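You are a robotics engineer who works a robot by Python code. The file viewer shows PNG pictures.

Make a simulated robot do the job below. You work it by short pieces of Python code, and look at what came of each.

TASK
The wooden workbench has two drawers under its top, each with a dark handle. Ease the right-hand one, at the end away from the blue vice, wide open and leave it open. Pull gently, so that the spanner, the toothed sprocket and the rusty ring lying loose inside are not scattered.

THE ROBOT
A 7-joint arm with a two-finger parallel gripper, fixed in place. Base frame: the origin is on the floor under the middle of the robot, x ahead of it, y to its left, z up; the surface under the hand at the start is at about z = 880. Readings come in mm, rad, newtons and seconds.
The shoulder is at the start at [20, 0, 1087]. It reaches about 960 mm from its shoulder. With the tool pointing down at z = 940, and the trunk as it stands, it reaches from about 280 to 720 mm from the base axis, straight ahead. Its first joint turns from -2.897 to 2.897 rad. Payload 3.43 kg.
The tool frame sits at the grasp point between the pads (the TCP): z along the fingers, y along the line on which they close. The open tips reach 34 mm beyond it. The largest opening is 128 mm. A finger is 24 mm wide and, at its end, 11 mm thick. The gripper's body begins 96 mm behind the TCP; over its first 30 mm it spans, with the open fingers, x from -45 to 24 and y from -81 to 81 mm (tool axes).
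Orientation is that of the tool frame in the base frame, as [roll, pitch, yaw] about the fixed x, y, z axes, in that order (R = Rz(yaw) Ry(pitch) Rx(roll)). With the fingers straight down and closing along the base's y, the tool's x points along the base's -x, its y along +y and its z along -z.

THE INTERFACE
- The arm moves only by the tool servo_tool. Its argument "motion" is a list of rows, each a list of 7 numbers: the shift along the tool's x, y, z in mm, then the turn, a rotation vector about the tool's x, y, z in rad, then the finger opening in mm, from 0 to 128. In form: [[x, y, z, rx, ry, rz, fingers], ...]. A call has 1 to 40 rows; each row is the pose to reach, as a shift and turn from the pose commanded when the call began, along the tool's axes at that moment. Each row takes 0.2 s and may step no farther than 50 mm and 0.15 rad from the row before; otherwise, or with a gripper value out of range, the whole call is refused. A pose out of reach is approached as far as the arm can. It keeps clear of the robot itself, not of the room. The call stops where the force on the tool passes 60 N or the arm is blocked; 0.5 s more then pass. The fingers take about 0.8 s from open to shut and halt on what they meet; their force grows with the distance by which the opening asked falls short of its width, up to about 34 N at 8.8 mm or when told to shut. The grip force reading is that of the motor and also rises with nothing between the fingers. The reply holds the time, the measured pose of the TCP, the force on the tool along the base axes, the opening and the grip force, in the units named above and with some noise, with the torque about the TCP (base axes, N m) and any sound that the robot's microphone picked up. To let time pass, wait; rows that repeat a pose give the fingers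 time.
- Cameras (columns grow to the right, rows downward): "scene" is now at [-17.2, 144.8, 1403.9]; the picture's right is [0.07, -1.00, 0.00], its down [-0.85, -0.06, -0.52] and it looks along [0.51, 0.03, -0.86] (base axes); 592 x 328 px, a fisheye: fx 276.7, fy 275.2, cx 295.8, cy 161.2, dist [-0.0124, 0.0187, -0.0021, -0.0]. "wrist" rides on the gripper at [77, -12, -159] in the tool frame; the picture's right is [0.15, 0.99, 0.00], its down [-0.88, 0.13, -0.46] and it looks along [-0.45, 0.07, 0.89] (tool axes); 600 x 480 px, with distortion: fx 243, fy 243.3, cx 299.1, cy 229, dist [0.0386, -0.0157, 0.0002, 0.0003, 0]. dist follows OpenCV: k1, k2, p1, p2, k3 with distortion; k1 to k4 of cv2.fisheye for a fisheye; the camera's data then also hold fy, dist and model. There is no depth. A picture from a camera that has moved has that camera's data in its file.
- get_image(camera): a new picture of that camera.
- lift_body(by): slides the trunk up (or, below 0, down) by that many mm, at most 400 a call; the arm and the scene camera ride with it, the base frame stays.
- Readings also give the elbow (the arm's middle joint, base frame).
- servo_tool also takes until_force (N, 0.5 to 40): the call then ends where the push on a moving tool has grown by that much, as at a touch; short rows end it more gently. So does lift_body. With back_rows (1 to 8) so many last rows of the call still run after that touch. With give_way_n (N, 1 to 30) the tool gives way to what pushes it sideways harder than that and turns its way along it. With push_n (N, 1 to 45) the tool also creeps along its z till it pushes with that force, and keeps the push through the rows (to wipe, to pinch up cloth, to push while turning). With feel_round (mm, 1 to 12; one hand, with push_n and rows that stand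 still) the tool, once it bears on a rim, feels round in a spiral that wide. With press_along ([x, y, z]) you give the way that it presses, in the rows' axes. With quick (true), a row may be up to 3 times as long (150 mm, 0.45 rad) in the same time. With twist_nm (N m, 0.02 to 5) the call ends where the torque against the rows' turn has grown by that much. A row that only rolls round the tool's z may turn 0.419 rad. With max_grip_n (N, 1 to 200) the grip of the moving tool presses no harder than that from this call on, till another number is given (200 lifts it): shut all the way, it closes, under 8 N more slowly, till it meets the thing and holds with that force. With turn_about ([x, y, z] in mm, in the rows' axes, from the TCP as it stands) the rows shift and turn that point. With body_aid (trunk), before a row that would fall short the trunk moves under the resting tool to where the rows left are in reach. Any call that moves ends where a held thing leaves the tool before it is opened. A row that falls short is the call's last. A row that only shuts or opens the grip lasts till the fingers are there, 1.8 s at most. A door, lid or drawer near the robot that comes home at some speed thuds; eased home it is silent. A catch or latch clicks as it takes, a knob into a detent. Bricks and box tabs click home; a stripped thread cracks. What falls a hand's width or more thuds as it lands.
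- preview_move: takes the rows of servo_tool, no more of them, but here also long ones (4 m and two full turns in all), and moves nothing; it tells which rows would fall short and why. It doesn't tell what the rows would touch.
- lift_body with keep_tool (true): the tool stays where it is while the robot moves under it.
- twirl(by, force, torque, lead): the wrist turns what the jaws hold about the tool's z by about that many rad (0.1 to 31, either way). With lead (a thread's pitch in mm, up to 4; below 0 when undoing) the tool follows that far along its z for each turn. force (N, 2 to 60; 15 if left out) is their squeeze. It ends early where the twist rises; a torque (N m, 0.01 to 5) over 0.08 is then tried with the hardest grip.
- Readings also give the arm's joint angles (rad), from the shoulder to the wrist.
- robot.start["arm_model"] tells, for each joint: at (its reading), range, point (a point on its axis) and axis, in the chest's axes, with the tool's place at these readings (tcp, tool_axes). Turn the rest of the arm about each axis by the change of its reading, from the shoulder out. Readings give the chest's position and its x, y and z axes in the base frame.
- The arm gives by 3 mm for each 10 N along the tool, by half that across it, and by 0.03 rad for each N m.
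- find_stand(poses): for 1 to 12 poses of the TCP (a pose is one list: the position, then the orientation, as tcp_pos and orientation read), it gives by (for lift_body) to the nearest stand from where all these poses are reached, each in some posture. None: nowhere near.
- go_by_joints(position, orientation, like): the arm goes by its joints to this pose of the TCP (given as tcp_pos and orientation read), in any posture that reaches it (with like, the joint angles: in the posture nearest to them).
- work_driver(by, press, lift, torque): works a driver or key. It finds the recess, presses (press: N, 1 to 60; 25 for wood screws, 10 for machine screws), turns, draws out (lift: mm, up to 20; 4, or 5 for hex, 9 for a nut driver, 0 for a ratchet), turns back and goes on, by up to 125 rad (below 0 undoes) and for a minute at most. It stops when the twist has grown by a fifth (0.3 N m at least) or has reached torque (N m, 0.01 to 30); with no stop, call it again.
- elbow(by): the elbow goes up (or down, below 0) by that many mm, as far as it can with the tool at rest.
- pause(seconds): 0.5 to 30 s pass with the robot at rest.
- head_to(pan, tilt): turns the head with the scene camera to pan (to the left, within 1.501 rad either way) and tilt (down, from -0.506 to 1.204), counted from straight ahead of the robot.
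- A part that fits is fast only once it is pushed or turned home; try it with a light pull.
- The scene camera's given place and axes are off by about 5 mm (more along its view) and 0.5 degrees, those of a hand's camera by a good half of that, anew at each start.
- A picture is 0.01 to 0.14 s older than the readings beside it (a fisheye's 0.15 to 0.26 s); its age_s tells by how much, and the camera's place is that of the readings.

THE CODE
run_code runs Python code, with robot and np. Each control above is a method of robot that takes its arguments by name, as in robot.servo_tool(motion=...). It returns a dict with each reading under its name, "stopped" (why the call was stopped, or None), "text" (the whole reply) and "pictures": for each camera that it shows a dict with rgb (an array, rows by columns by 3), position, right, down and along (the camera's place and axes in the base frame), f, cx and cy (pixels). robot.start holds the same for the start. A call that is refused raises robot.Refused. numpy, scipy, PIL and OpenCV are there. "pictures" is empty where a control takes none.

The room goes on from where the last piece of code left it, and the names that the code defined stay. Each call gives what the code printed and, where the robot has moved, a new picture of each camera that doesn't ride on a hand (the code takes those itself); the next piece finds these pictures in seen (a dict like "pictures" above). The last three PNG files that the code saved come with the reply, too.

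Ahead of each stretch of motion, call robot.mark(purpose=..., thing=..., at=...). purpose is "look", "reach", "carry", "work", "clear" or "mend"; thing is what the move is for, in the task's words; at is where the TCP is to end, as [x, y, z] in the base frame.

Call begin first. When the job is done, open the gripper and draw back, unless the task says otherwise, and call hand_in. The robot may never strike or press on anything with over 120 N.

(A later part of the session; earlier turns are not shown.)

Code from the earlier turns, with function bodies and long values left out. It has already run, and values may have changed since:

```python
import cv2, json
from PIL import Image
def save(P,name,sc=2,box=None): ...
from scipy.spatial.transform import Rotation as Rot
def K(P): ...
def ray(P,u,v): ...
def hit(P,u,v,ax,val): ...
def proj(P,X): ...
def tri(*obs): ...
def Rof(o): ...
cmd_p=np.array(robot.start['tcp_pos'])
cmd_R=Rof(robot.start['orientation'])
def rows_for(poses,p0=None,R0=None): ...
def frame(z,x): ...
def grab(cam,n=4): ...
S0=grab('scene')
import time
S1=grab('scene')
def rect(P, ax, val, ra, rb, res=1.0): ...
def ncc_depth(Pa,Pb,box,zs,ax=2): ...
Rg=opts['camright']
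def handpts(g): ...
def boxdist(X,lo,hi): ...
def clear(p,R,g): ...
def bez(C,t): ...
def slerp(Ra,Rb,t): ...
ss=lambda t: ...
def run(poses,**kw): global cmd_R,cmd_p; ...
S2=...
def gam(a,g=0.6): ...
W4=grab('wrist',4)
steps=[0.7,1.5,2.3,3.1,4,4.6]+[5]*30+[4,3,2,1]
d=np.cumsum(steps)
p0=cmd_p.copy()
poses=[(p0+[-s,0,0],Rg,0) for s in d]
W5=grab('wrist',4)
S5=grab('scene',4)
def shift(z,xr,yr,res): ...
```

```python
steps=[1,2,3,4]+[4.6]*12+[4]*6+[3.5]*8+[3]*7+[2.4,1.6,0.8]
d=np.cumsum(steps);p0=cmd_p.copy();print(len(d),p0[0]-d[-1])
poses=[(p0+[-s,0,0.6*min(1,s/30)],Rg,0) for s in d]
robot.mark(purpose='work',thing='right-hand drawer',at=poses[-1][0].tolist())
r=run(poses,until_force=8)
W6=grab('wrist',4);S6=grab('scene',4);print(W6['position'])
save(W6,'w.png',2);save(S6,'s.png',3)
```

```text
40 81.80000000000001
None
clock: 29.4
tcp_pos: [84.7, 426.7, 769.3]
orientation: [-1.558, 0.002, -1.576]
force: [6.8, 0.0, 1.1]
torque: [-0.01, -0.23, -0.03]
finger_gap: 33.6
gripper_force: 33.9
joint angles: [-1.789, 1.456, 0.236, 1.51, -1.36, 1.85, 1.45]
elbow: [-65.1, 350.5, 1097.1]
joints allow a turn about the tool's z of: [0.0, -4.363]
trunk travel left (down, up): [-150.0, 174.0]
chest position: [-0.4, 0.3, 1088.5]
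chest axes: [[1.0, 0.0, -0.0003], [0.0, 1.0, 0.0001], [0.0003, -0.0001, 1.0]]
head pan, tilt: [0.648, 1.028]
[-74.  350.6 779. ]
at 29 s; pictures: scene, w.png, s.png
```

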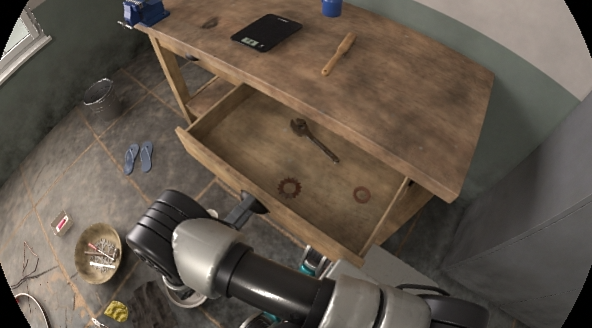

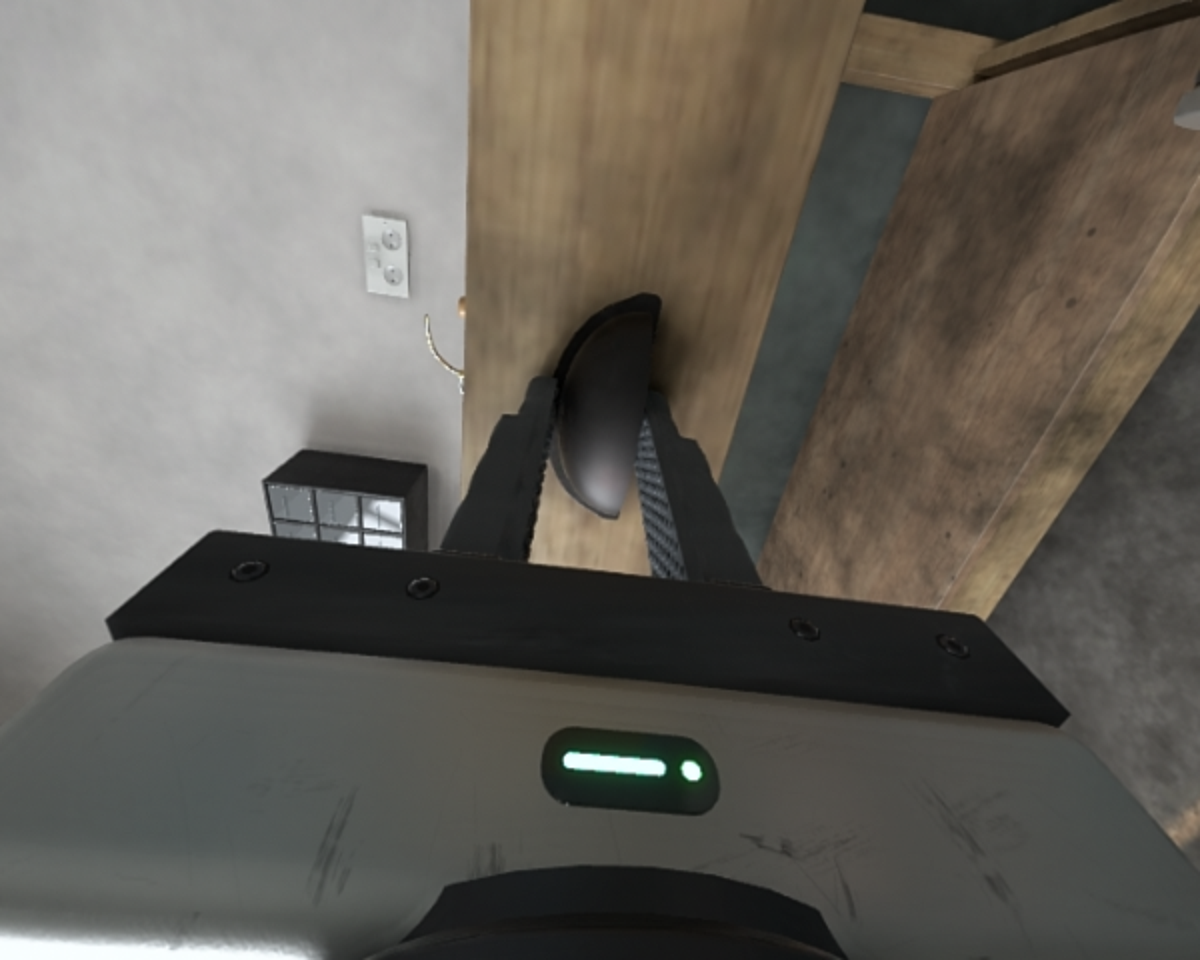

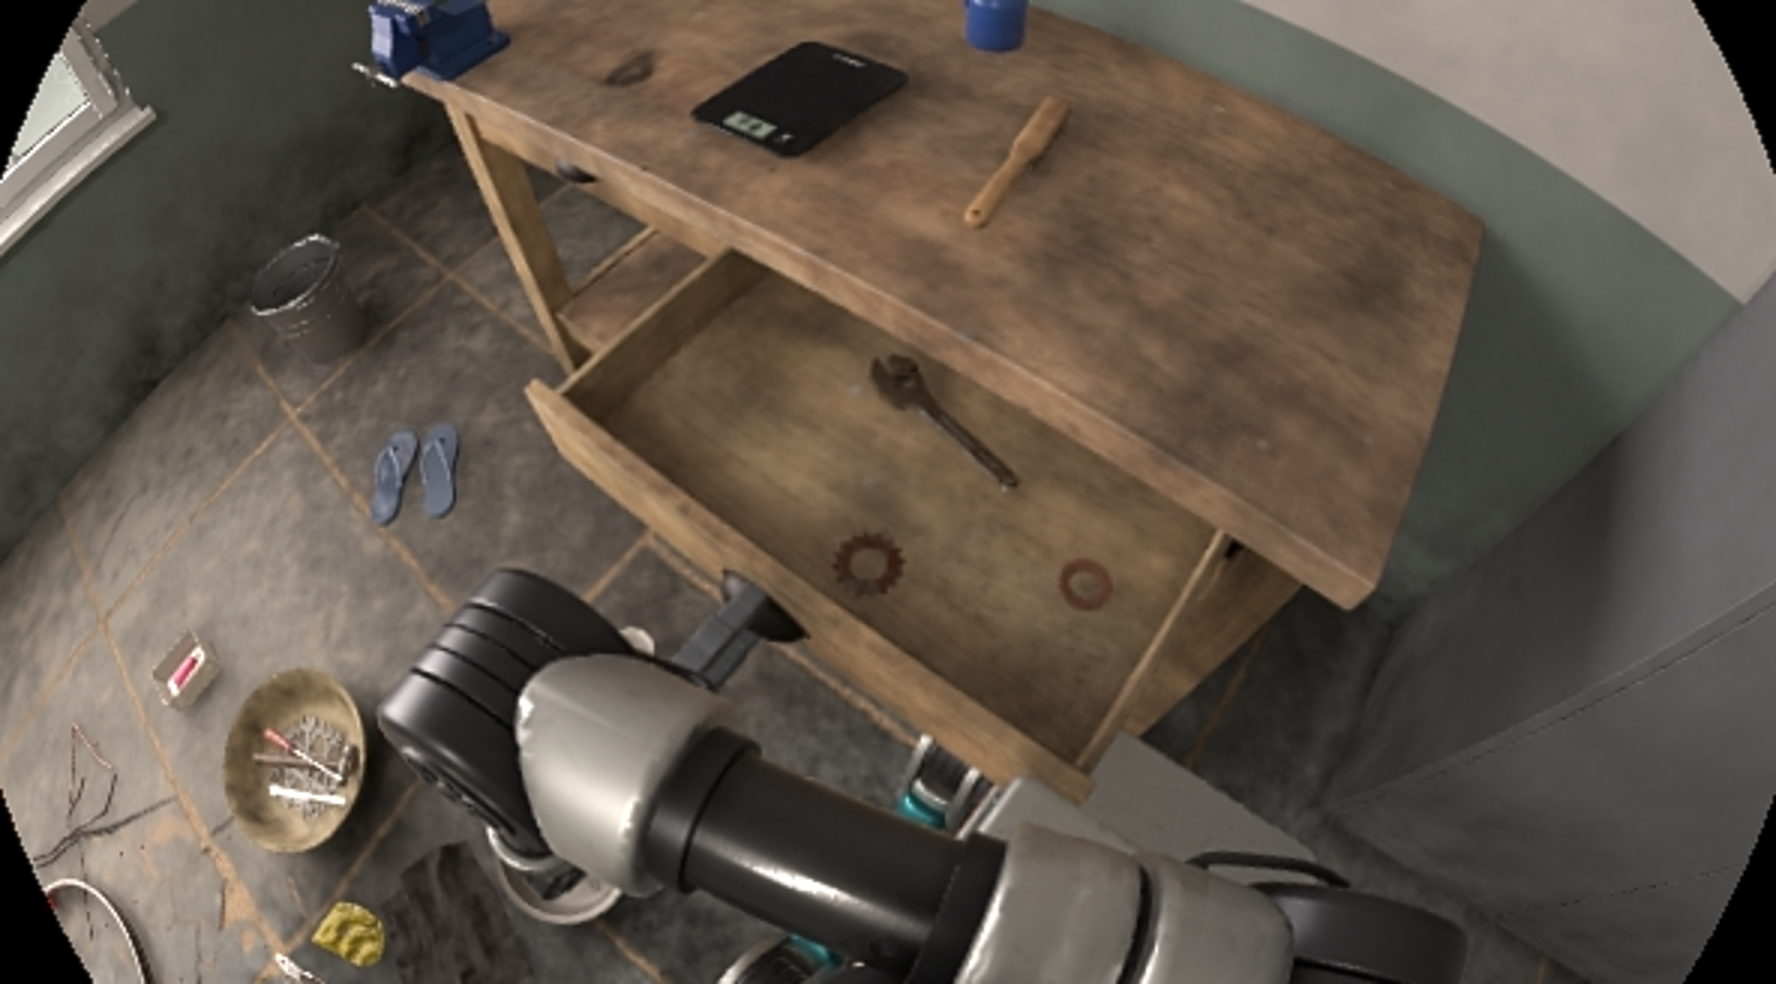

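```python
import re
print('sprocket',hit(S6,868/3,564/3,2,730),'corner',hit(S6,1082/3,803/3,2,827))
Ry=frame([0,-1,0],[-1,0,0])
def probe(R,pre,end):
    t=robot.preview_move(motion=rows_for([([300,425,769],Rg,0)]+[(p,R,0) for p in pre]+[(end,R,0)]))['text'];return t[:170]
for Rp in (Ry,):
  for z in (640,700,740,780,820,880):
    print('side z',z,probe(Rp,[[200,300,z],[50,260,z]],[50,100,z]))
for x in (80,95,105,115,125,140):
    print('x',x,probe(Ry,[[200,300,770],[x,260,770]],[x,150,770]))
Image.fromarray(np.hstack([rect(P,2,827,(0,260,-40),(1,300,20),0.5) for P in (S1,S6)])).save('a.png')
```

```text
sprocket [214.77  392.268 730.   ] corner [119.297 127.185 827.   ]
side z 640 would fall short: row 2, 3 (row 2: joint 6 at its end (1 is at the shoulder); short by 59.0 mm and 0.454 rad; another posture of the arm reaches the last pose; with body_
side z 700 would fall short: row 2, 3 (row 2: joint 6 at its end (1 is at the shoulder); short by 32.0 mm and 0.297 rad; another posture of the arm reaches the last pose; with body_
side z 740 would fall short: row 2, 3 (row 2: joint 6 at its end (1 is at the shoulder); short by 21.0 mm and 0.209 rad; another posture of the arm reaches the last pose; with body_
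side z 780 would fall short: row 2 (row 2: joint 6 at its end (1 is at the shoulder); short by 13.0 mm and 0.14 rad; another posture of the arm reaches the last pose; with body_aid 
side z 820 would fall short: row 2, 4 (row 2: joint 6 at its end (1 is at the shoulder); short by 9.0 mm and 0.087 rad; the last pose is in reach with the trunk moved by 50.0 mm; wi
side z 880 would fall short: row 2, 3, 4 (row 2: joint 6 at its end (1 is at the shoulder); short by 5.0 mm and 0.07 rad; the last pose is in reach with the trunk moved by 100.0 mm;
x 80 would fall short: row 2 (row 2: joint 6 at its end (1 is at the shoulder); short by 15.0 mm and 0.14 rad; another posture of the arm reaches the last pose; with body_aid 
x 95 would fall short: row 2 (row 2: joint 6 at its end (1 is at the shoulder); short by 15.0 mm and 0.14 rad; another posture of the arm reaches the last pose; with body_aid 
x 105 would fall short: row 2 (row 2: joint 6 at its end (1 is at the shoulder); short by 15.0 mm and 0.14 rad; another posture of the arm reaches the last pose; with body_aid 
x 115 would fall short: row 2 (row 2: joint 6 at its end (1 is at the shoulder); short by 15.0 mm and 0.14 rad; another posture of the arm reaches the last pose; with body_aid 
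x 125 would fall short: row 2 (row 2: joint 6 at its end (1 is at the shoulder); short by 15.0 mm and 0.14 rad; another posture of the arm reaches the last pose; with body_aid 
x 140 would fall short: row 2 (row 2: joint 6 at its end (1 is at the shoulder); short by 15.0 mm and 0.14 rad; another posture of the arm reaches the last pose; with body_aid
at 29 s; pictures: scene, a.png
```

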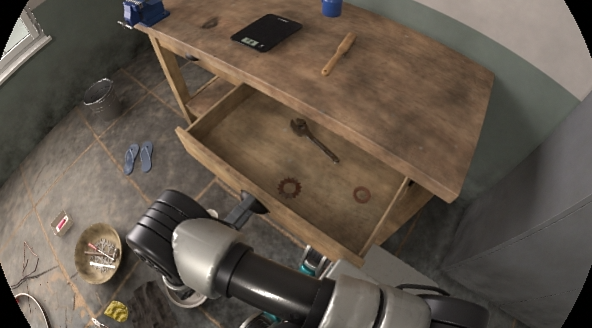

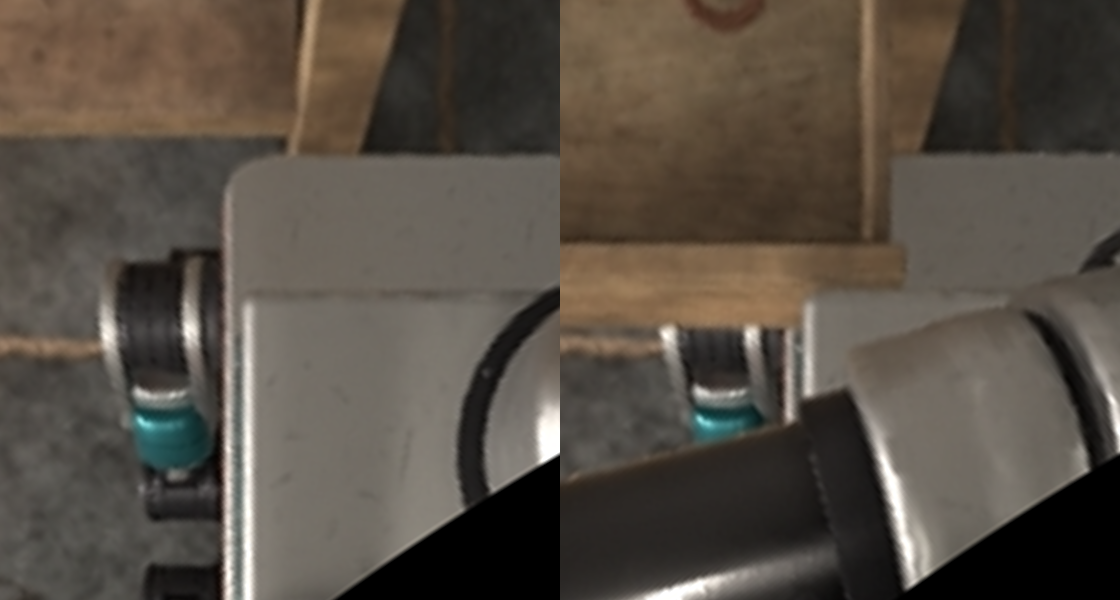

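```python
def probe(R,pts):
    return robot.preview_move(motion=rows_for([([300,425,769],Rg,0),([100,240,820],R,0)]+[(p,R,0) for p in pts]))['text'][:130]
for x in (50,0):
  for z in (700,740,780,800,820,850,880,910):
    print(x,z,probe(Ry,[[x,215,max(z,800)],[x,150,z],[x,100,z],[x,50,z],[x,0,z],[x,-50,z]]))
```

```text
50 700 every row is in reach
50 740 every row is in reach
50 780 every row is in reach
50 800 would fall short: row 6, 7, 8 (row 6: the arm would meet the robot's body; short by 27.0 mm and 0.0 rad; the last pose is in reach
50 820 would fall short: row 4, 5, 6, 7, 8 (row 4: the arm would meet the robot's body; short by 57.0 mm and 0.0 rad; the last pose is in
50 850 would fall short: row 4, 5, 6, 7, 8 (row 4: the arm would meet the robot's body; short by 57.0 mm and 0.0 rad; the last pose is in
50 880 would fall short: row 4, 5, 6, 7, 8 (row 4: the arm would meet the robot's body; short by 57.0 mm and 0.0 rad; the last pose is in
50 910 would fall short: row 4, 5, 6, 7, 8 (row 4: the arm would meet the robot's body; short by 57.0 mm and 0.0 rad; the last pose is in
0 700 would fall short: row 6, 7, 8 (row 6: the arm would meet the robot's body; short by 38.0 mm and 0.0 rad; no clear posture reaches 
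0 740 would fall short: row 6, 7, 8 (row 6: the arm would meet the robot's body; short by 37.0 mm and 0.0 rad; no clear posture reaches 
0 780 would fall short: row 6, 7, 8 (row 6: the arm would meet the robot's body; short by 37.0 mm and 0.0 rad; no clear posture reaches 
0 800 would fall short: row 6, 7, 8 (row 6: the arm would meet the robot's body; short by 37.0 mm and 0.0 rad; no clear posture reaches 
0 820 would fall short: row 4, 5, 6, 7, 8 (row 4: the arm would meet the robot's body; short by 57.0 mm and 0.0 rad; no clear posture re
0 850 would fall short: row 4, 5, 6, 7, 8 (row 4: the arm would meet the robot's body; short by 57.0 mm and 0.0 rad; no clear posture re
0 880 would fall short: row 4, 5, 6, 7, 8 (row 4: the arm would meet the robot's body; short by 57.0 mm and 0.0 rad; no clear posture re
0 910 would fall short: row 4, 5, 6, 7, 8 (row 4: the arm would meet the robot's body; short by 57.0 mm and 0.0 rad; no clear posture re
at 29 s; pictures: scene
```

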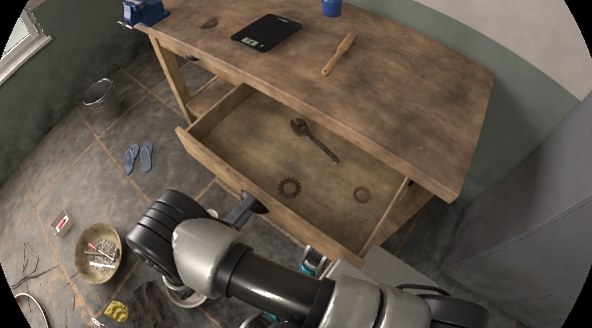

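```python
robot.mark(purpose='work',thing='right-hand drawer',at=[84.7,426.7,769.3])
r=robot.lift_body(by=35,keep_tool=True);print(r['stopped']);print(r['text'])
print(robot.preview_move(motion=[[0,0,-s,0,0,0,0] for s in (10,20,30,40,50,60,70,80)])['text'])
W7=grab('wrist',2);save(W7,'w.png',1.5)
```

```text
None
clock: 29.9
tcp_pos: [84.5, 425.8, 770.0]
orientation: [-1.558, 0.002, -1.576]
force: [5.8, 1.6, 1.6]
torque: [0.02, -0.18, -0.06]
finger_gap: 33.6
gripper_force: 34.0
joint angles: [-1.789, 1.457, 0.236, 1.508, -1.36, 1.85, 1.449]
elbow: [-63.8, 351.8, 1094.9]
out of reach, approached as far as the arm can: row 1
trunk travel left (down, up): [-154.0, 170.0]
chest position: [-0.4, 0.4, 1088.5]
chest axes: [[1.0, 0.0, -0.0003], [0.0, 1.0, 0.0001], [0.0003, -0.0001, 1.0]]
head pan, tilt: [0.648, 1.028]
would fall short: row 6, 7, 8 (row 6: the arm would meet the robot's body; short by 7.0 mm and 0.0 rad; the last pose is in reach with the trunk moved by -150.0 mm; with body_aid the robot looks for a place from which the rows are in reach)
at 30 s; pictures: scene, w.png
```

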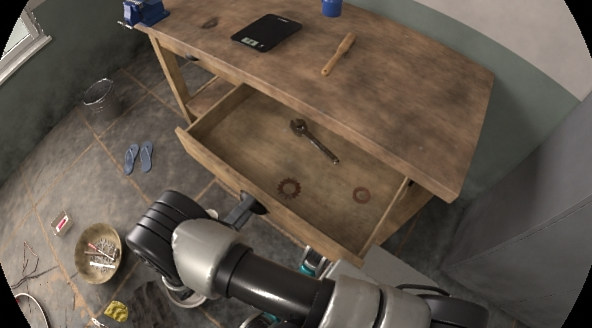

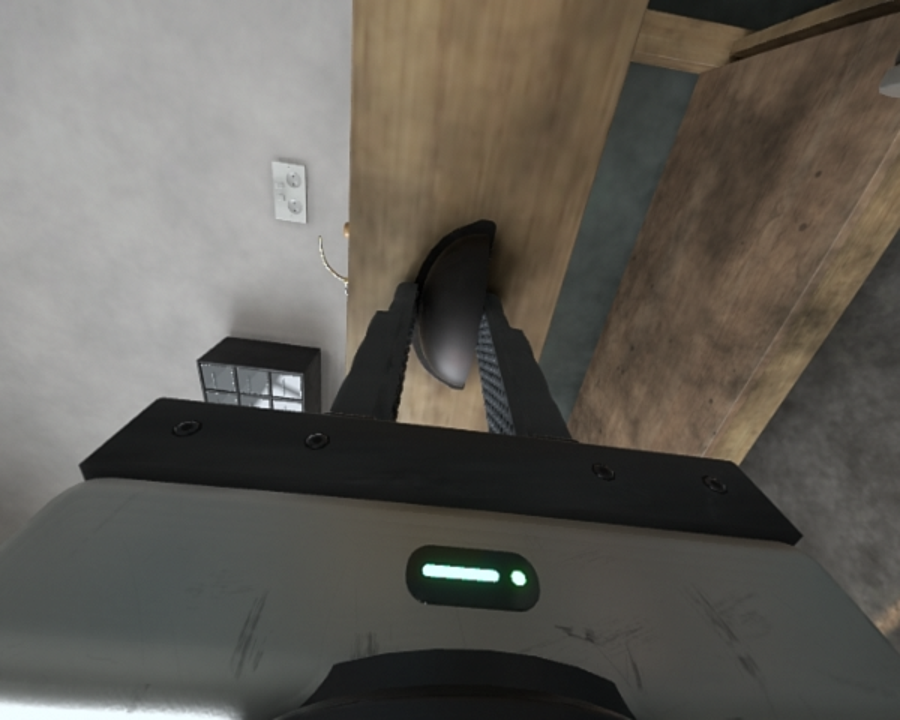

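```python
robot.mark(purpose='work',thing='right-hand drawer',at=[84.5,426,770])
r=robot.elbow(by=-15);print(r['stopped']);print(r['text'])
if r['stopped'] is None and r['elbow'][0]>-50 and np.linalg.norm(r['force'])<20:
    r=robot.lift_body(by=30,keep_tool=True);print(r['stopped']);print(r['text'])
print(robot.preview_move(motion=[[0,0,-s,0,0,0,0] for s in (10,20,30,40,50,60,70,80)])['text'])
W7=grab('wrist',2);save(W7,'w.png',1.5)
```

```text
None
clock: 30.8
tcp_pos: [82.3, 426.0, 769.0]
orientation: [-1.56, -0.001, -1.572]
force: [4.2, -1.2, 2.3]
torque: [-0.03, -0.22, -0.02]
finger_gap: 33.6
gripper_force: 33.4
joint angles: [-1.67, 1.492, 0.387, 1.511, -1.487, 1.981, 1.47]
elbow: [-29.1, 359.0, 1081.1]
trunk travel left (down, up): [-154.0, 170.0]
chest position: [0.7, 0.2, 1088.2]
chest axes: [[1.0, 0.0, -0.0001], [0.0, 1.0, 0.0001], [0.0001, -0.0001, 1.0]]
head pan, tilt: [0.648, 1.028]
None
clock: 31.8
tcp_pos: [82.3, 426.0, 768.9]
orientation: [-1.558, -0.001, -1.575]
force: [2.4, -0.6, 3.9]
torque: [-0.03, -0.21, -0.01]
finger_gap: 33.6
gripper_force: 34.1
joint angles: [-1.684, 1.581, 0.377, 1.417, -1.508, 1.972, 1.461]
elbow: [-33.5, 356.4, 1081.1]
trunk travel left (down, up): [-184.0, 140.0]
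chest position: [-1.1, -0.4, 1119.7]
chest axes: [[1.0, 0.0, -0.0001], [0.0, 1.0, 0.0002], [0.0001, -0.0002, 1.0]]
head pan, tilt: [0.648, 1.028]
would fall short: row 6, 7, 8 (row 6: the arm would meet the robot's body; short by 9.0 mm and 0.0 rad; no clear posture reaches the last pose from here; it does with the tool turned by [0.0, 0.192, -0.192] rad about the base axes; with body_aid the robot looks for a place from which the rows are in reach)
at 32 s; pictures: scene, w.png
```

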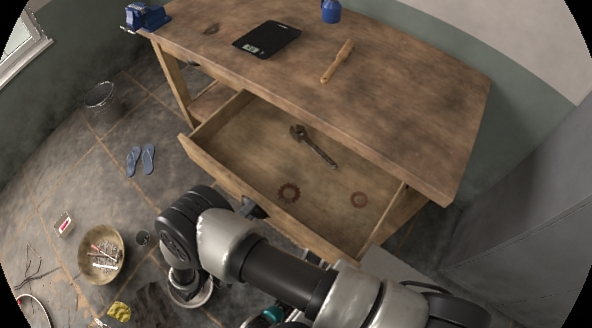

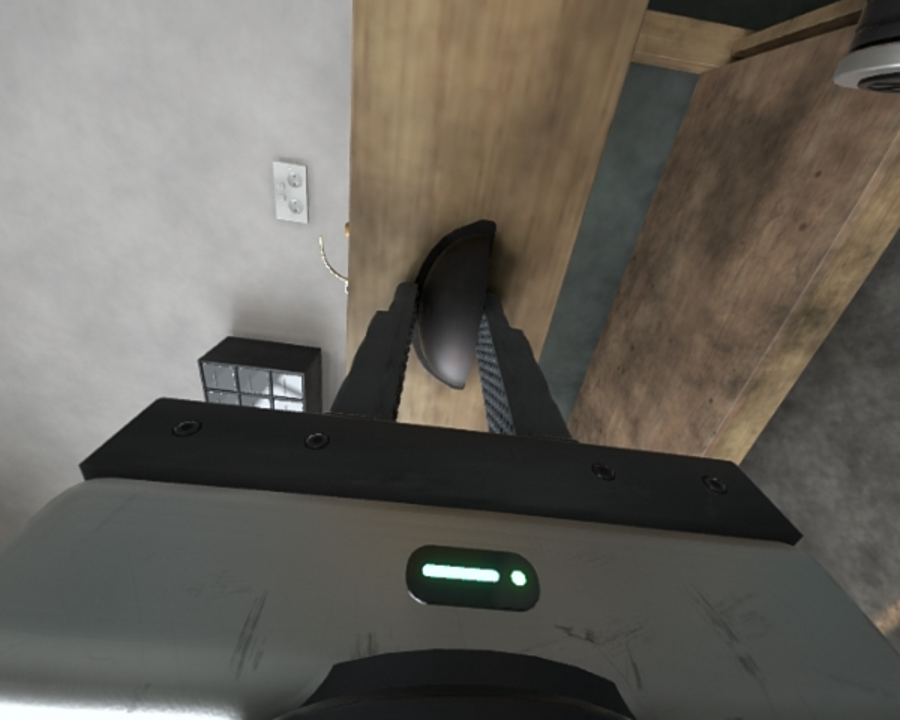

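```python
steps=[0.8,1.6]+[2.4]*18+[1.6,0.8]
d=np.cumsum(steps);p0=cmd_p.copy();print(p0,d[-1])
poses=[(p0+[-s,0,0],Rg,0) for s in d]
Rz=lambda a:Rot.from_rotvec([0,0,a]).as_matrix()
pe=poses[-1][0]
pv=robot.preview_move(motion=rows_for(poses+[(pe+[-60*t,50*t,0],Rz(-0.5*t)@Rg,60) for t in (.25,.5,.75,1)]))['text'];print(pv)
if pv.startswith('every'):
    robot.mark(purpose='work',thing='right-hand drawer',at=pe.tolist())
    r=run(poses,until_force=11)
    W8=grab('wrist',4);S8=grab('scene',4)
    save(W8,'w.png',1.5);save(S8,'s.png',3)
```

```text
[ 81.8 425.  768.3] 47.999999999999986
would fall short: row 23, 24, 25, 26 (row 23: the arm would meet the robot's body; short by 19.0 mm and 0.122 rad; no clear posture reaches the last pose from here; it does with the tool turned by [0.175, 0.332, 0.367] rad about the base axes; with body_aid the robot looks for a place from which the rows are in reach)
at 32 s; pictures: scene
```

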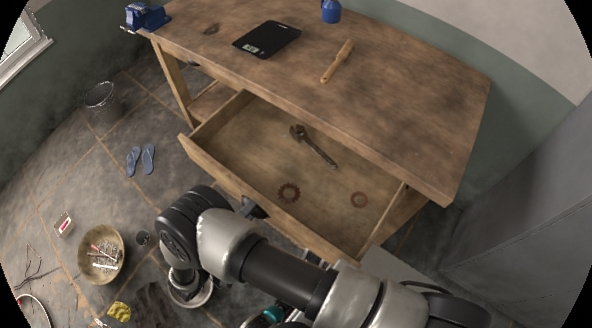

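```python
Ryy=lambda a:Rot.from_rotvec([0,a,0]).as_matrix()
for dx,dy,yaw,pit in [(-30,90,.4,0),(-50,100,.5,0),(-70,120,.6,0),(-90,130,.7,0),(-60,60,.5,0),(-60,80,.5,.2)]:
    print(dx,dy,yaw,pit,robot.preview_move(motion=rows_for(poses+[(pe+[dx*t,dy*t,0],Rz(yaw*t)@Ryy(pit*t)@Rg,60) for t in (.2,.4,.6,.8,1)]))['text'][:140])
```

```text
-30 90 0.4 0 every row is in reach
-50 100 0.5 0 would fall short: row 23, 24, 25, 26, 27 (row 23: the arm would meet the robot's body; short by 11.0 mm and 0.052 rad; another posture of th
-70 120 0.6 0 would fall short: row 23, 24, 25, 26, 27 (row 23: the arm would meet the robot's body; short by 17.0 mm and 0.07 rad; another posture of the
-90 130 0.7 0 would fall short: row 23, 24, 25, 26, 27 (row 23: the arm would meet the robot's body; short by 32.0 mm and 0.14 rad; another posture of the
-60 60 0.5 0 would fall short: row 23, 24, 25, 26, 27 (row 23: the arm would meet the robot's body; short by 17.0 mm and 0.105 rad; another posture of th
-60 80 0.5 0.2 every row is in reach
at 32 s; pictures: scene
```

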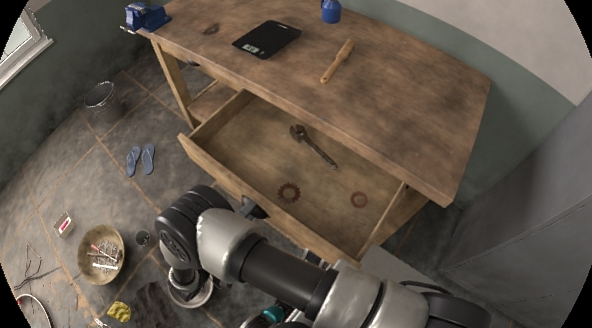

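```python
robot.mark(purpose='work',thing='right-hand drawer',at=pe.tolist())
r=run(poses,until_force=11)
W8=grab('wrist',4);S8=grab('scene',4)
save(W8,'w.png',1.5);save(S8,'s.png',3)
```

```text
None
clock: 36.4
tcp_pos: [37.3, 426.4, 768.8]
orientation: [-1.558, -0.001, -1.575]
force: [4.8, 0.0, 2.9]
torque: [-0.03, -0.25, -0.1]
finger_gap: 33.6
gripper_force: 33.7
joint angles: [-1.782, 1.604, 0.389, 1.332, -1.44, 2.0, 1.433]
elbow: [-68.9, 347.3, 1073.2]
joints allow a turn about the tool's z of: [0.0, -4.363]
trunk travel left (down, up): [-184.0, 140.0]
chest position: [-0.2, -0.8, 1121.7]
chest axes: [[1.0, 0.0, -0.0003], [0.0, 1.0, 0.0002], [0.0003, -0.0002, 1.0]]
head pan, tilt: [0.648, 1.028]
at 36 s; pictures: scene, w.png, s.png
```

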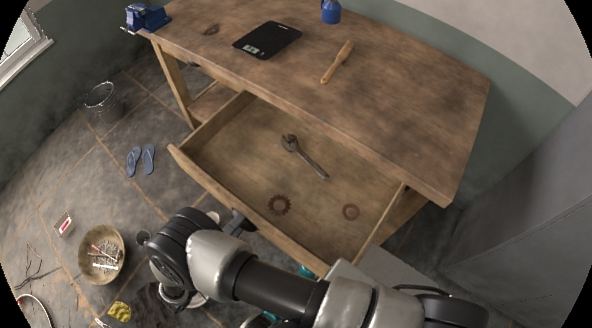

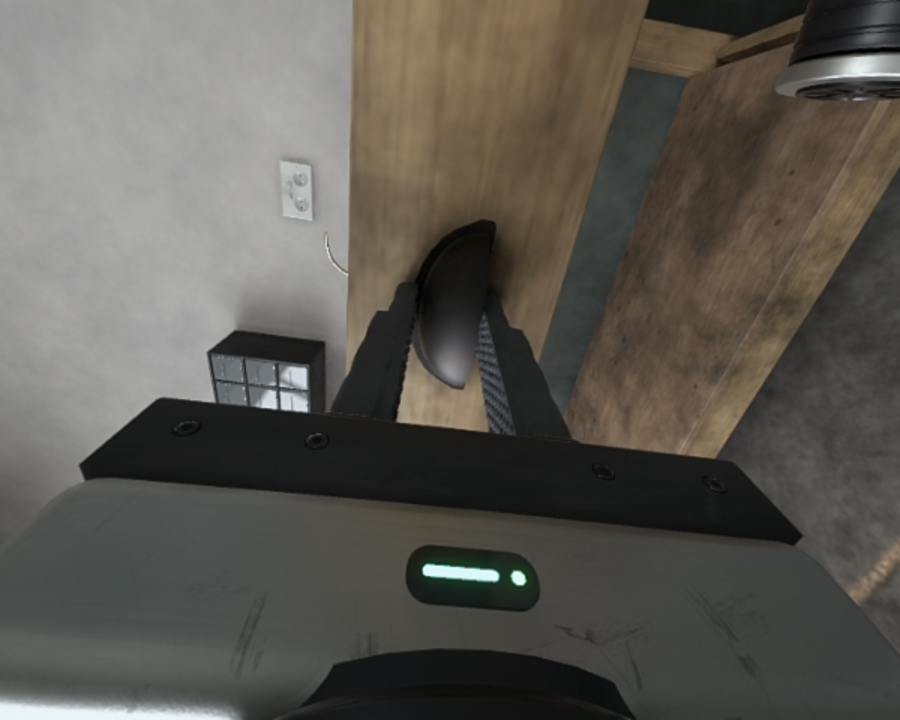

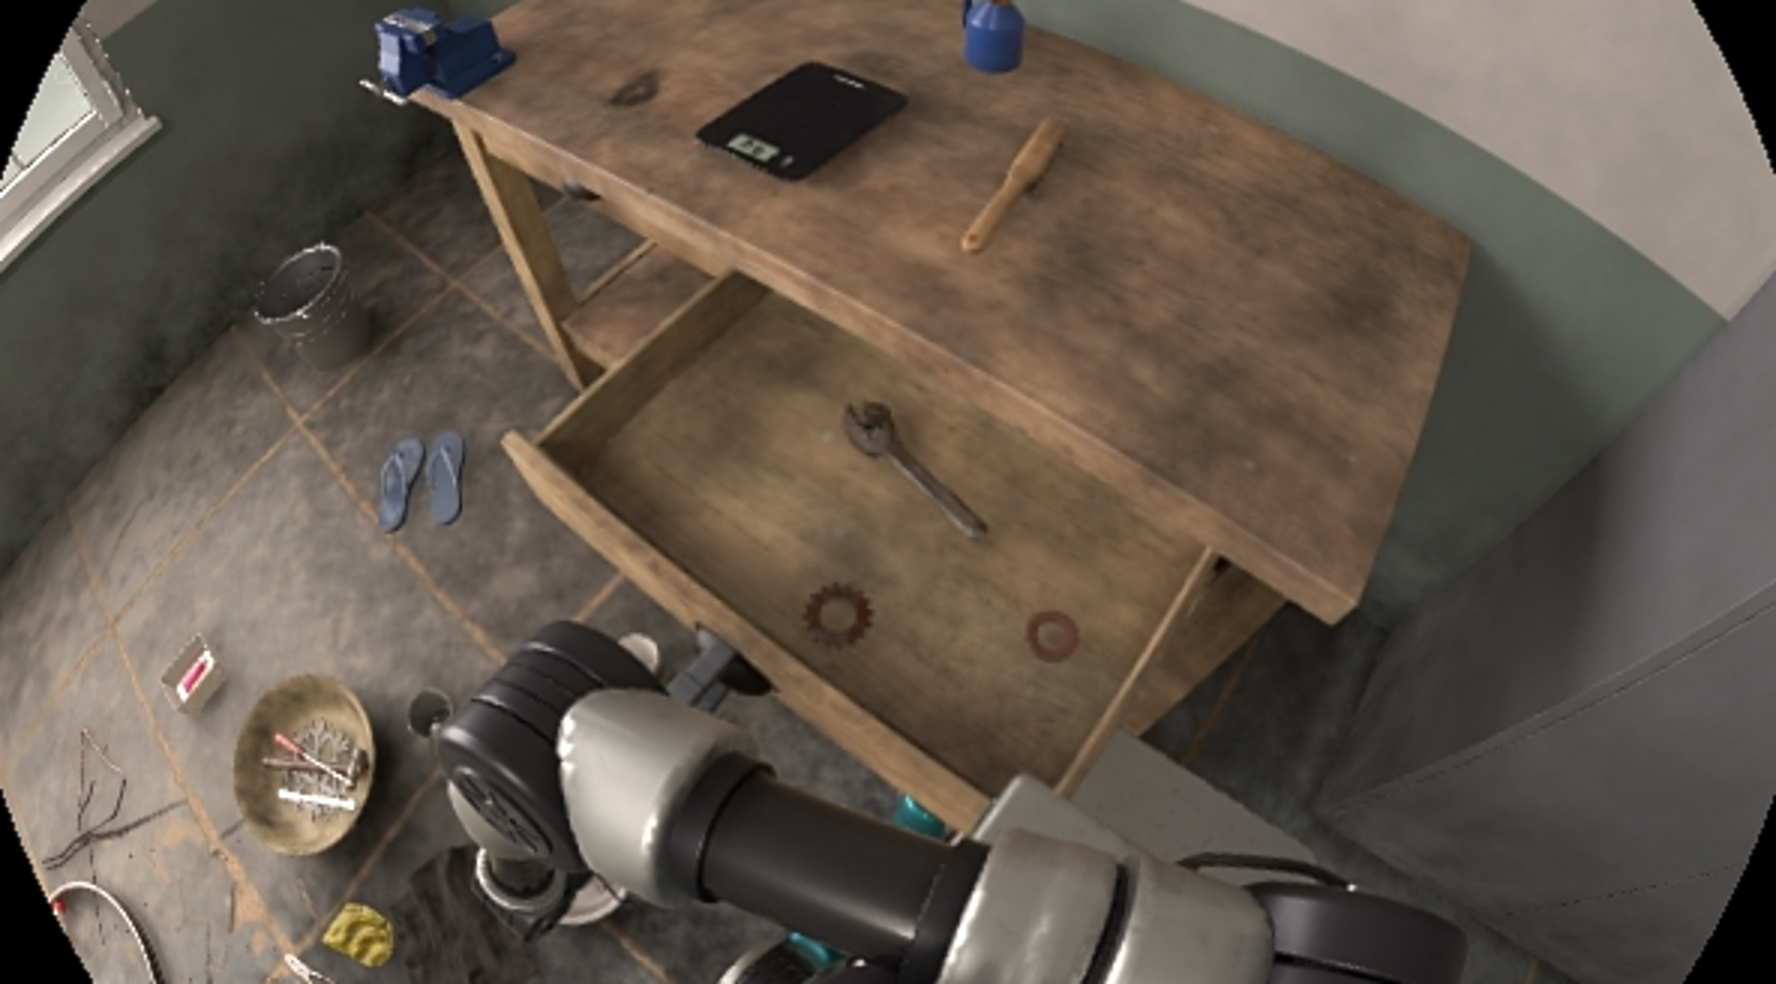

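```python
print('far corner',hit(S2,1484/3,219/3,2,880),hit(S8,1472/3,242/3,2,880),'near',hit(S8,1357/3,604/3,2,880))
print('floor seen to',hit(S8,1000/3,415/3,2,722),'sprocket',hit(S8,838/3,615/3,2,722),hit(S6,868/3,564/3,2,722),hit(S5,956/3,461/3,2,722))
def pull_poses(D,yaw,n):
    piv=cmd_p+31*cmd_R[:,2];out=[]
    for i in range(1,n+1):
        t=i/n;R=Rz(yaw*t)@cmd_R;out.append((piv+[-D*t,0,0]-31*R[:,2],R,0))
    return out
for D,yaw in [(10,0),(20,.05),(30,.08),(30,.12),(40,.12),(40,.16),(50,.2)]:
    print(D,yaw,robot.preview_move(motion=rows_for(pull_poses(D,yaw,10)))['text'][:120])
Image.fromarray(gam(rect(S8,2,722,(0,520,40),(1,820,40),0.6),0.75)).save('a.png')
```

```text
far corner [977.829  14.463 880.   ] [969.211  13.202 880.   ] near [374.964  14.254 880.   ]
floor seen to [454.078 400.209 722.   ] sprocket [170.848 394.616 722.   ] [217.684 394.733 722.   ] [357.639 394.194 722.   ]
10 0 would fall short: row 7, 8, 9, 10 (row 7: the arm would meet the robot's body; short by 3.0 mm and 0.0 rad; no clear pos
20 0.05 would fall short: row 4, 5, 6, 7, 8, 9, 10 (row 4: the arm would meet the robot's body; short by 3.0 mm and 0.0 rad; the
30 0.08 would fall short: row 3, 4, 5, 6, 7, 8, 9, 10 (row 3: the arm would meet the robot's body; short by 4.0 mm and 0.017 rad
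30 0.12 would fall short: row 3, 4, 5, 6, 7, 8, 9, 10 (row 3: the arm would meet the robot's body; short by 4.0 mm and 0.017 rad
40 0.12 would fall short: row 2, 3, 4, 5, 6, 7, 8, 9, 10 (row 2: the arm would meet the robot's body; short by 3.0 mm and 0.017 
40 0.16 would fall short: row 2, 3, 4, 5, 6, 7, 8, 9, 10 (row 2: the arm would meet the robot's body; short by 3.0 mm and 0.017 
50 0.2 would fall short: row 2, 3, 4, 5, 6, 7, 8, 9, 10 (row 2: the arm would meet the robot's body; short by 5.0 mm and 0.017
at 36 s; pictures: scene, a.png
```

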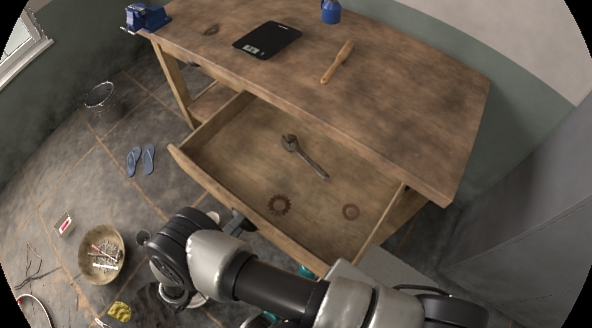

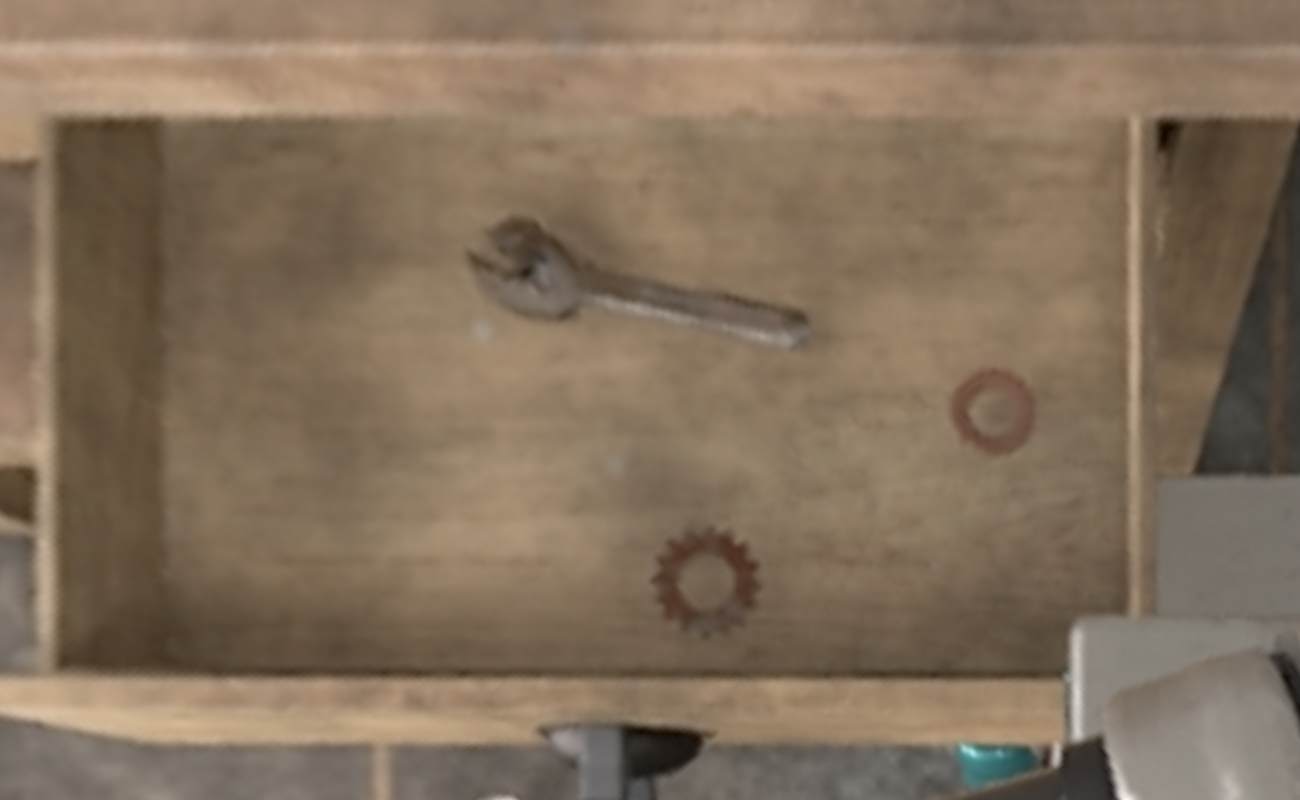

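```python
def ret(dx,dy,dz,pit,yaw,n=10):
    return [(cmd_p,cmd_R,62)]+[(cmd_p+np.array([dx,dy,dz])*ss(i/n),Rz(yaw*ss(i/n))@Ryy(pit*ss(i/n))@cmd_R,62) for i in range(1,n+1)]
def clr(p,R,g):
    X=p+[2,0,0]+handpts(g)@R.T;return round(boxdist(X,[71,120,710],[500,730,828]),1),round(boxdist(X,[42,375,753],[72,477,787]),1)
for o in [(-70,0,8,.3,0),(-80,0,10,.35,0),(-80,20,10,.4,0),(-90,20,12,.45,0),(-100,30,15,.5,0)]:
    q=ret(*o);print(o,robot.preview_move(motion=rows_for(q))['text'][:120],[tuple(map(float,clr(*a))) for a in q[::2]])
```

```text
(-70, 0, 8, 0.3, 0) every row is in reach [(1.2, 12.3), (7.2, 12.1), (21.6, 11.4), (39.1, 16.0), (54.0, 29.4), (60.3, 35.7)]
(-80, 0, 10, 0.35, 0) every row is in reach [(1.2, 12.3), (8.0, 12.1), (24.5, 11.4), (44.5, 20.7), (61.6, 37.1), (68.9, 44.2)]
(-80, 20, 10, 0.4, 0) every row is in reach [(1.2, 12.3), (7.8, 11.9), (23.8, 10.7), (43.4, 19.5), (60.3, 35.9), (67.5, 42.0)]
(-90, 20, 12, 0.45, 0) every row is in reach [(1.2, 12.3), (8.6, 11.9), (26.7, 10.8), (48.9, 24.7), (68.1, 42.8), (76.3, 50.1)]
(-100, 30, 15, 0.5, 0) every row is in reach [(1.2, 12.3), (9.5, 12.1), (29.6, 11.4), (54.4, 30.4), (76.0, 50.2), (85.2, 58.7)]
at 36 s; pictures: scene
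```

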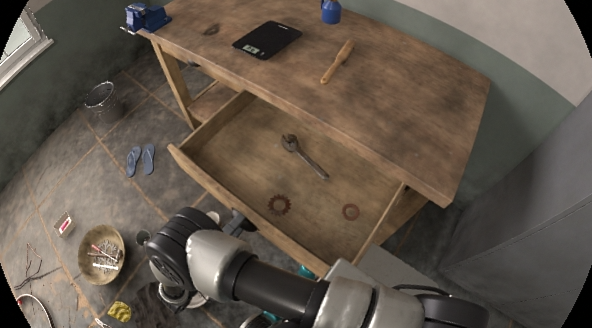

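```python
q=ret(-100,30,15,.5,0)
robot.mark(purpose='clear',thing='dark handle of the right-hand drawer',at=q[-1][0].tolist())
r=run(q)
time.sleep(1.5)
W9=grab('wrist',4);S9=grab('scene',4)
save(W9,'w.png',1.5);save(S9,'s.png',3)
a,b=[rect(P,2,722,(0,520,40),(1,820,40),1) for P in (S8,S9)]
c=cv2.matchTemplate(b[100:410,250:660],a[115:395,265:645],cv2.TM_CCOEFF_NORMED);print('drawer shift after release (mm)',np.array(cv2.minMaxLoc(c)[3])-15)
```

```text
None
clock: 39.8
tcp_pos: [-67.0, 455.8, 783.8]
orientation: [-2.071, 0.002, -1.573]
force: [0.0, 0.1, 0.1]
torque: [0.0, 0.02, 0.0]
finger_gap: 62.3
gripper_force: 0.0
joint angles: [-1.773, 1.382, 0.595, 1.389, -1.326, 1.737, 1.354]
elbow: [-69.7, 348.1, 1159.4]
joints allow a turn about the tool's z of: [0.0, -4.363]
trunk travel left (down, up): [-185.0, 139.0]
chest position: [-0.4, -0.7, 1121.9]
chest axes: [[1.0, 0.0, -0.0001], [0.0, 1.0, 0.0], [0.0001, 0.0, 1.0]]
head pan, tilt: [0.648, 1.028]
drawer shift after release (mm) [0 1]
at 40 s; pictures: scene, w.png, s.png
```

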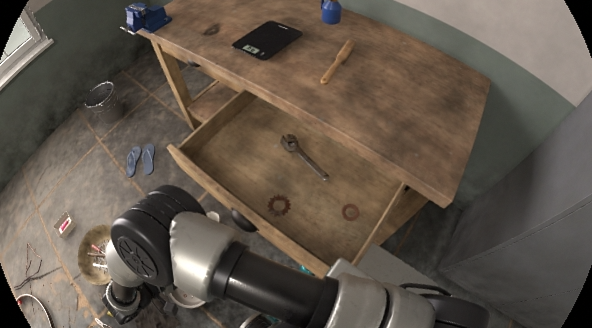

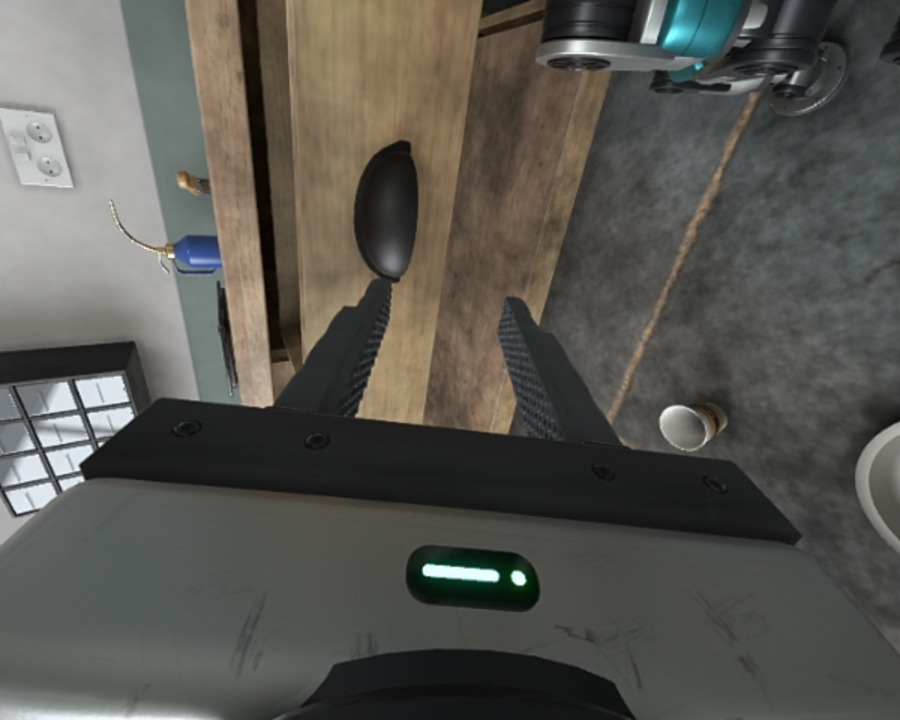

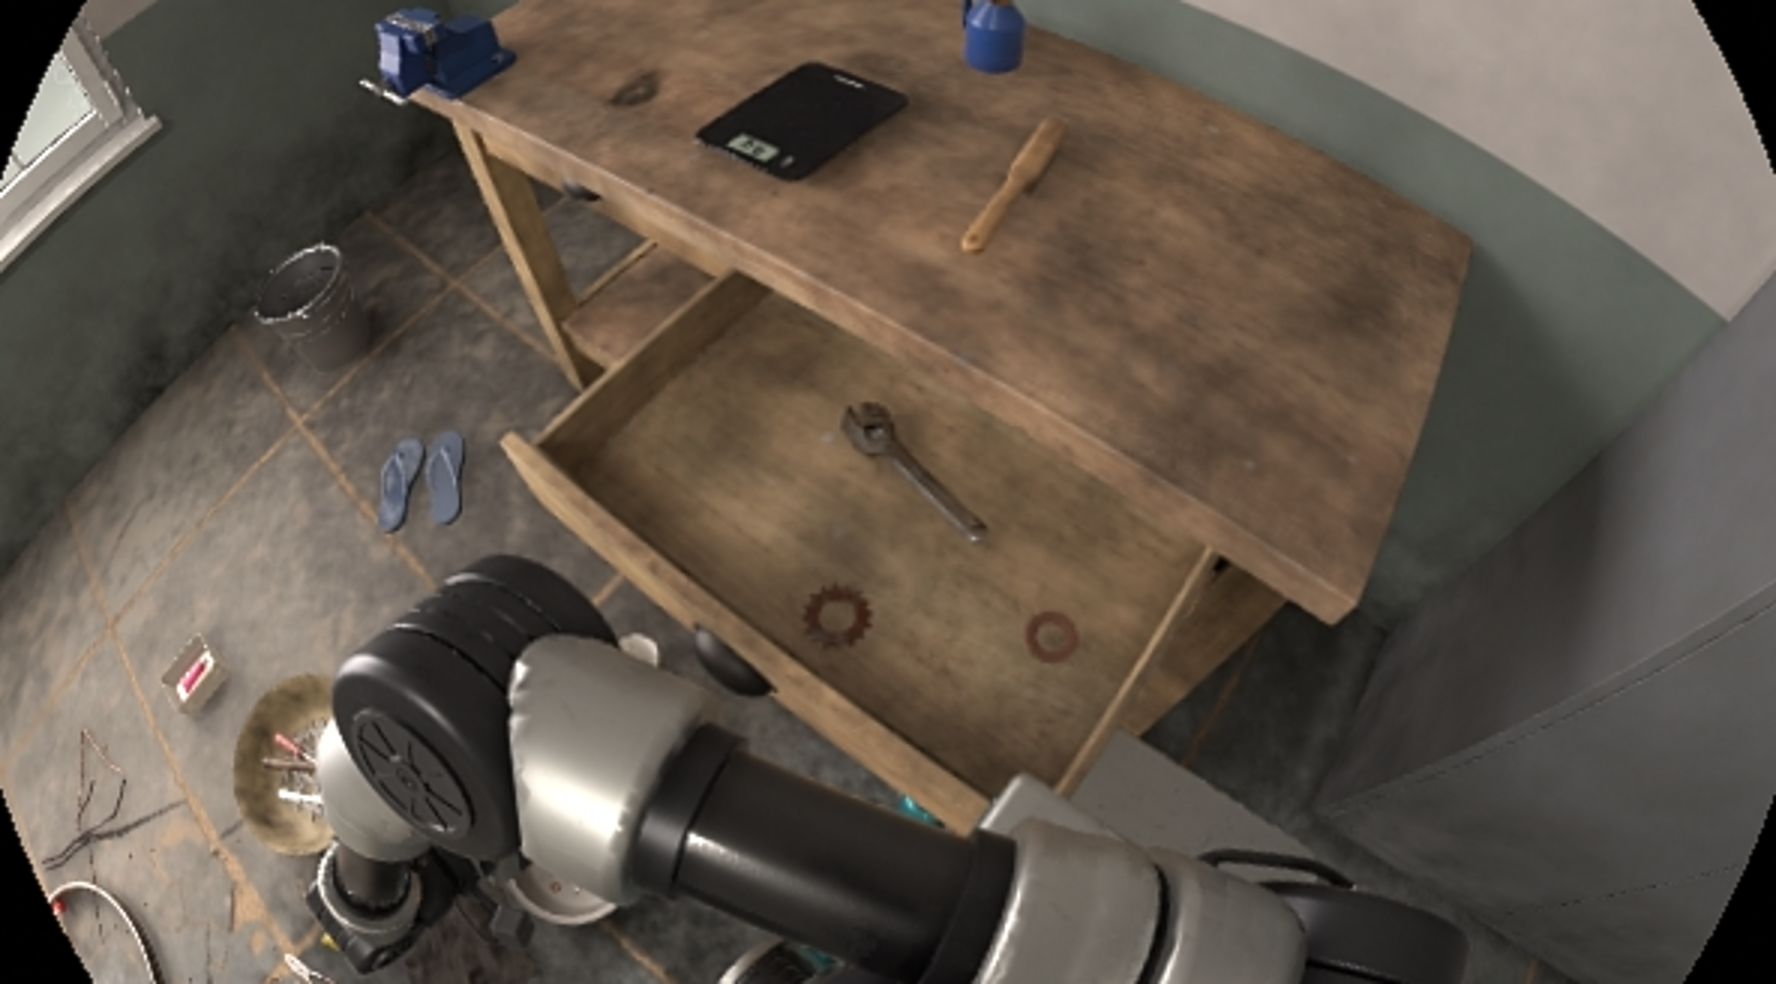

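```python
S10=grab('scene',4);time.sleep(2);S11=grab('scene',4)
ims=[gam(rect(P,2,722,(0,410+o,120+o),(1,580,170),0.7),0.75) for P,o in ((S6,47.4),(S8,0),(S9,0),(S11,0))]
Image.fromarray(np.vstack([np.hstack(ims[:2]),np.hstack(ims[2:])])).save('a.png')
print(W9['position'])
Image.fromarray(gam(rect(W9,0,530,(2,900,720),(1,850,50),0.6),0.5)).save('b.png')
Image.fromarray(gam(W9['rgb'][190:280,150:230],0.5)).resize((800,900),Image.BICUBIC).save('c.png')
```

```text
[-200.8  380.4  869.5]
at 40 s; pictures: a.png, b.png, c.png
```

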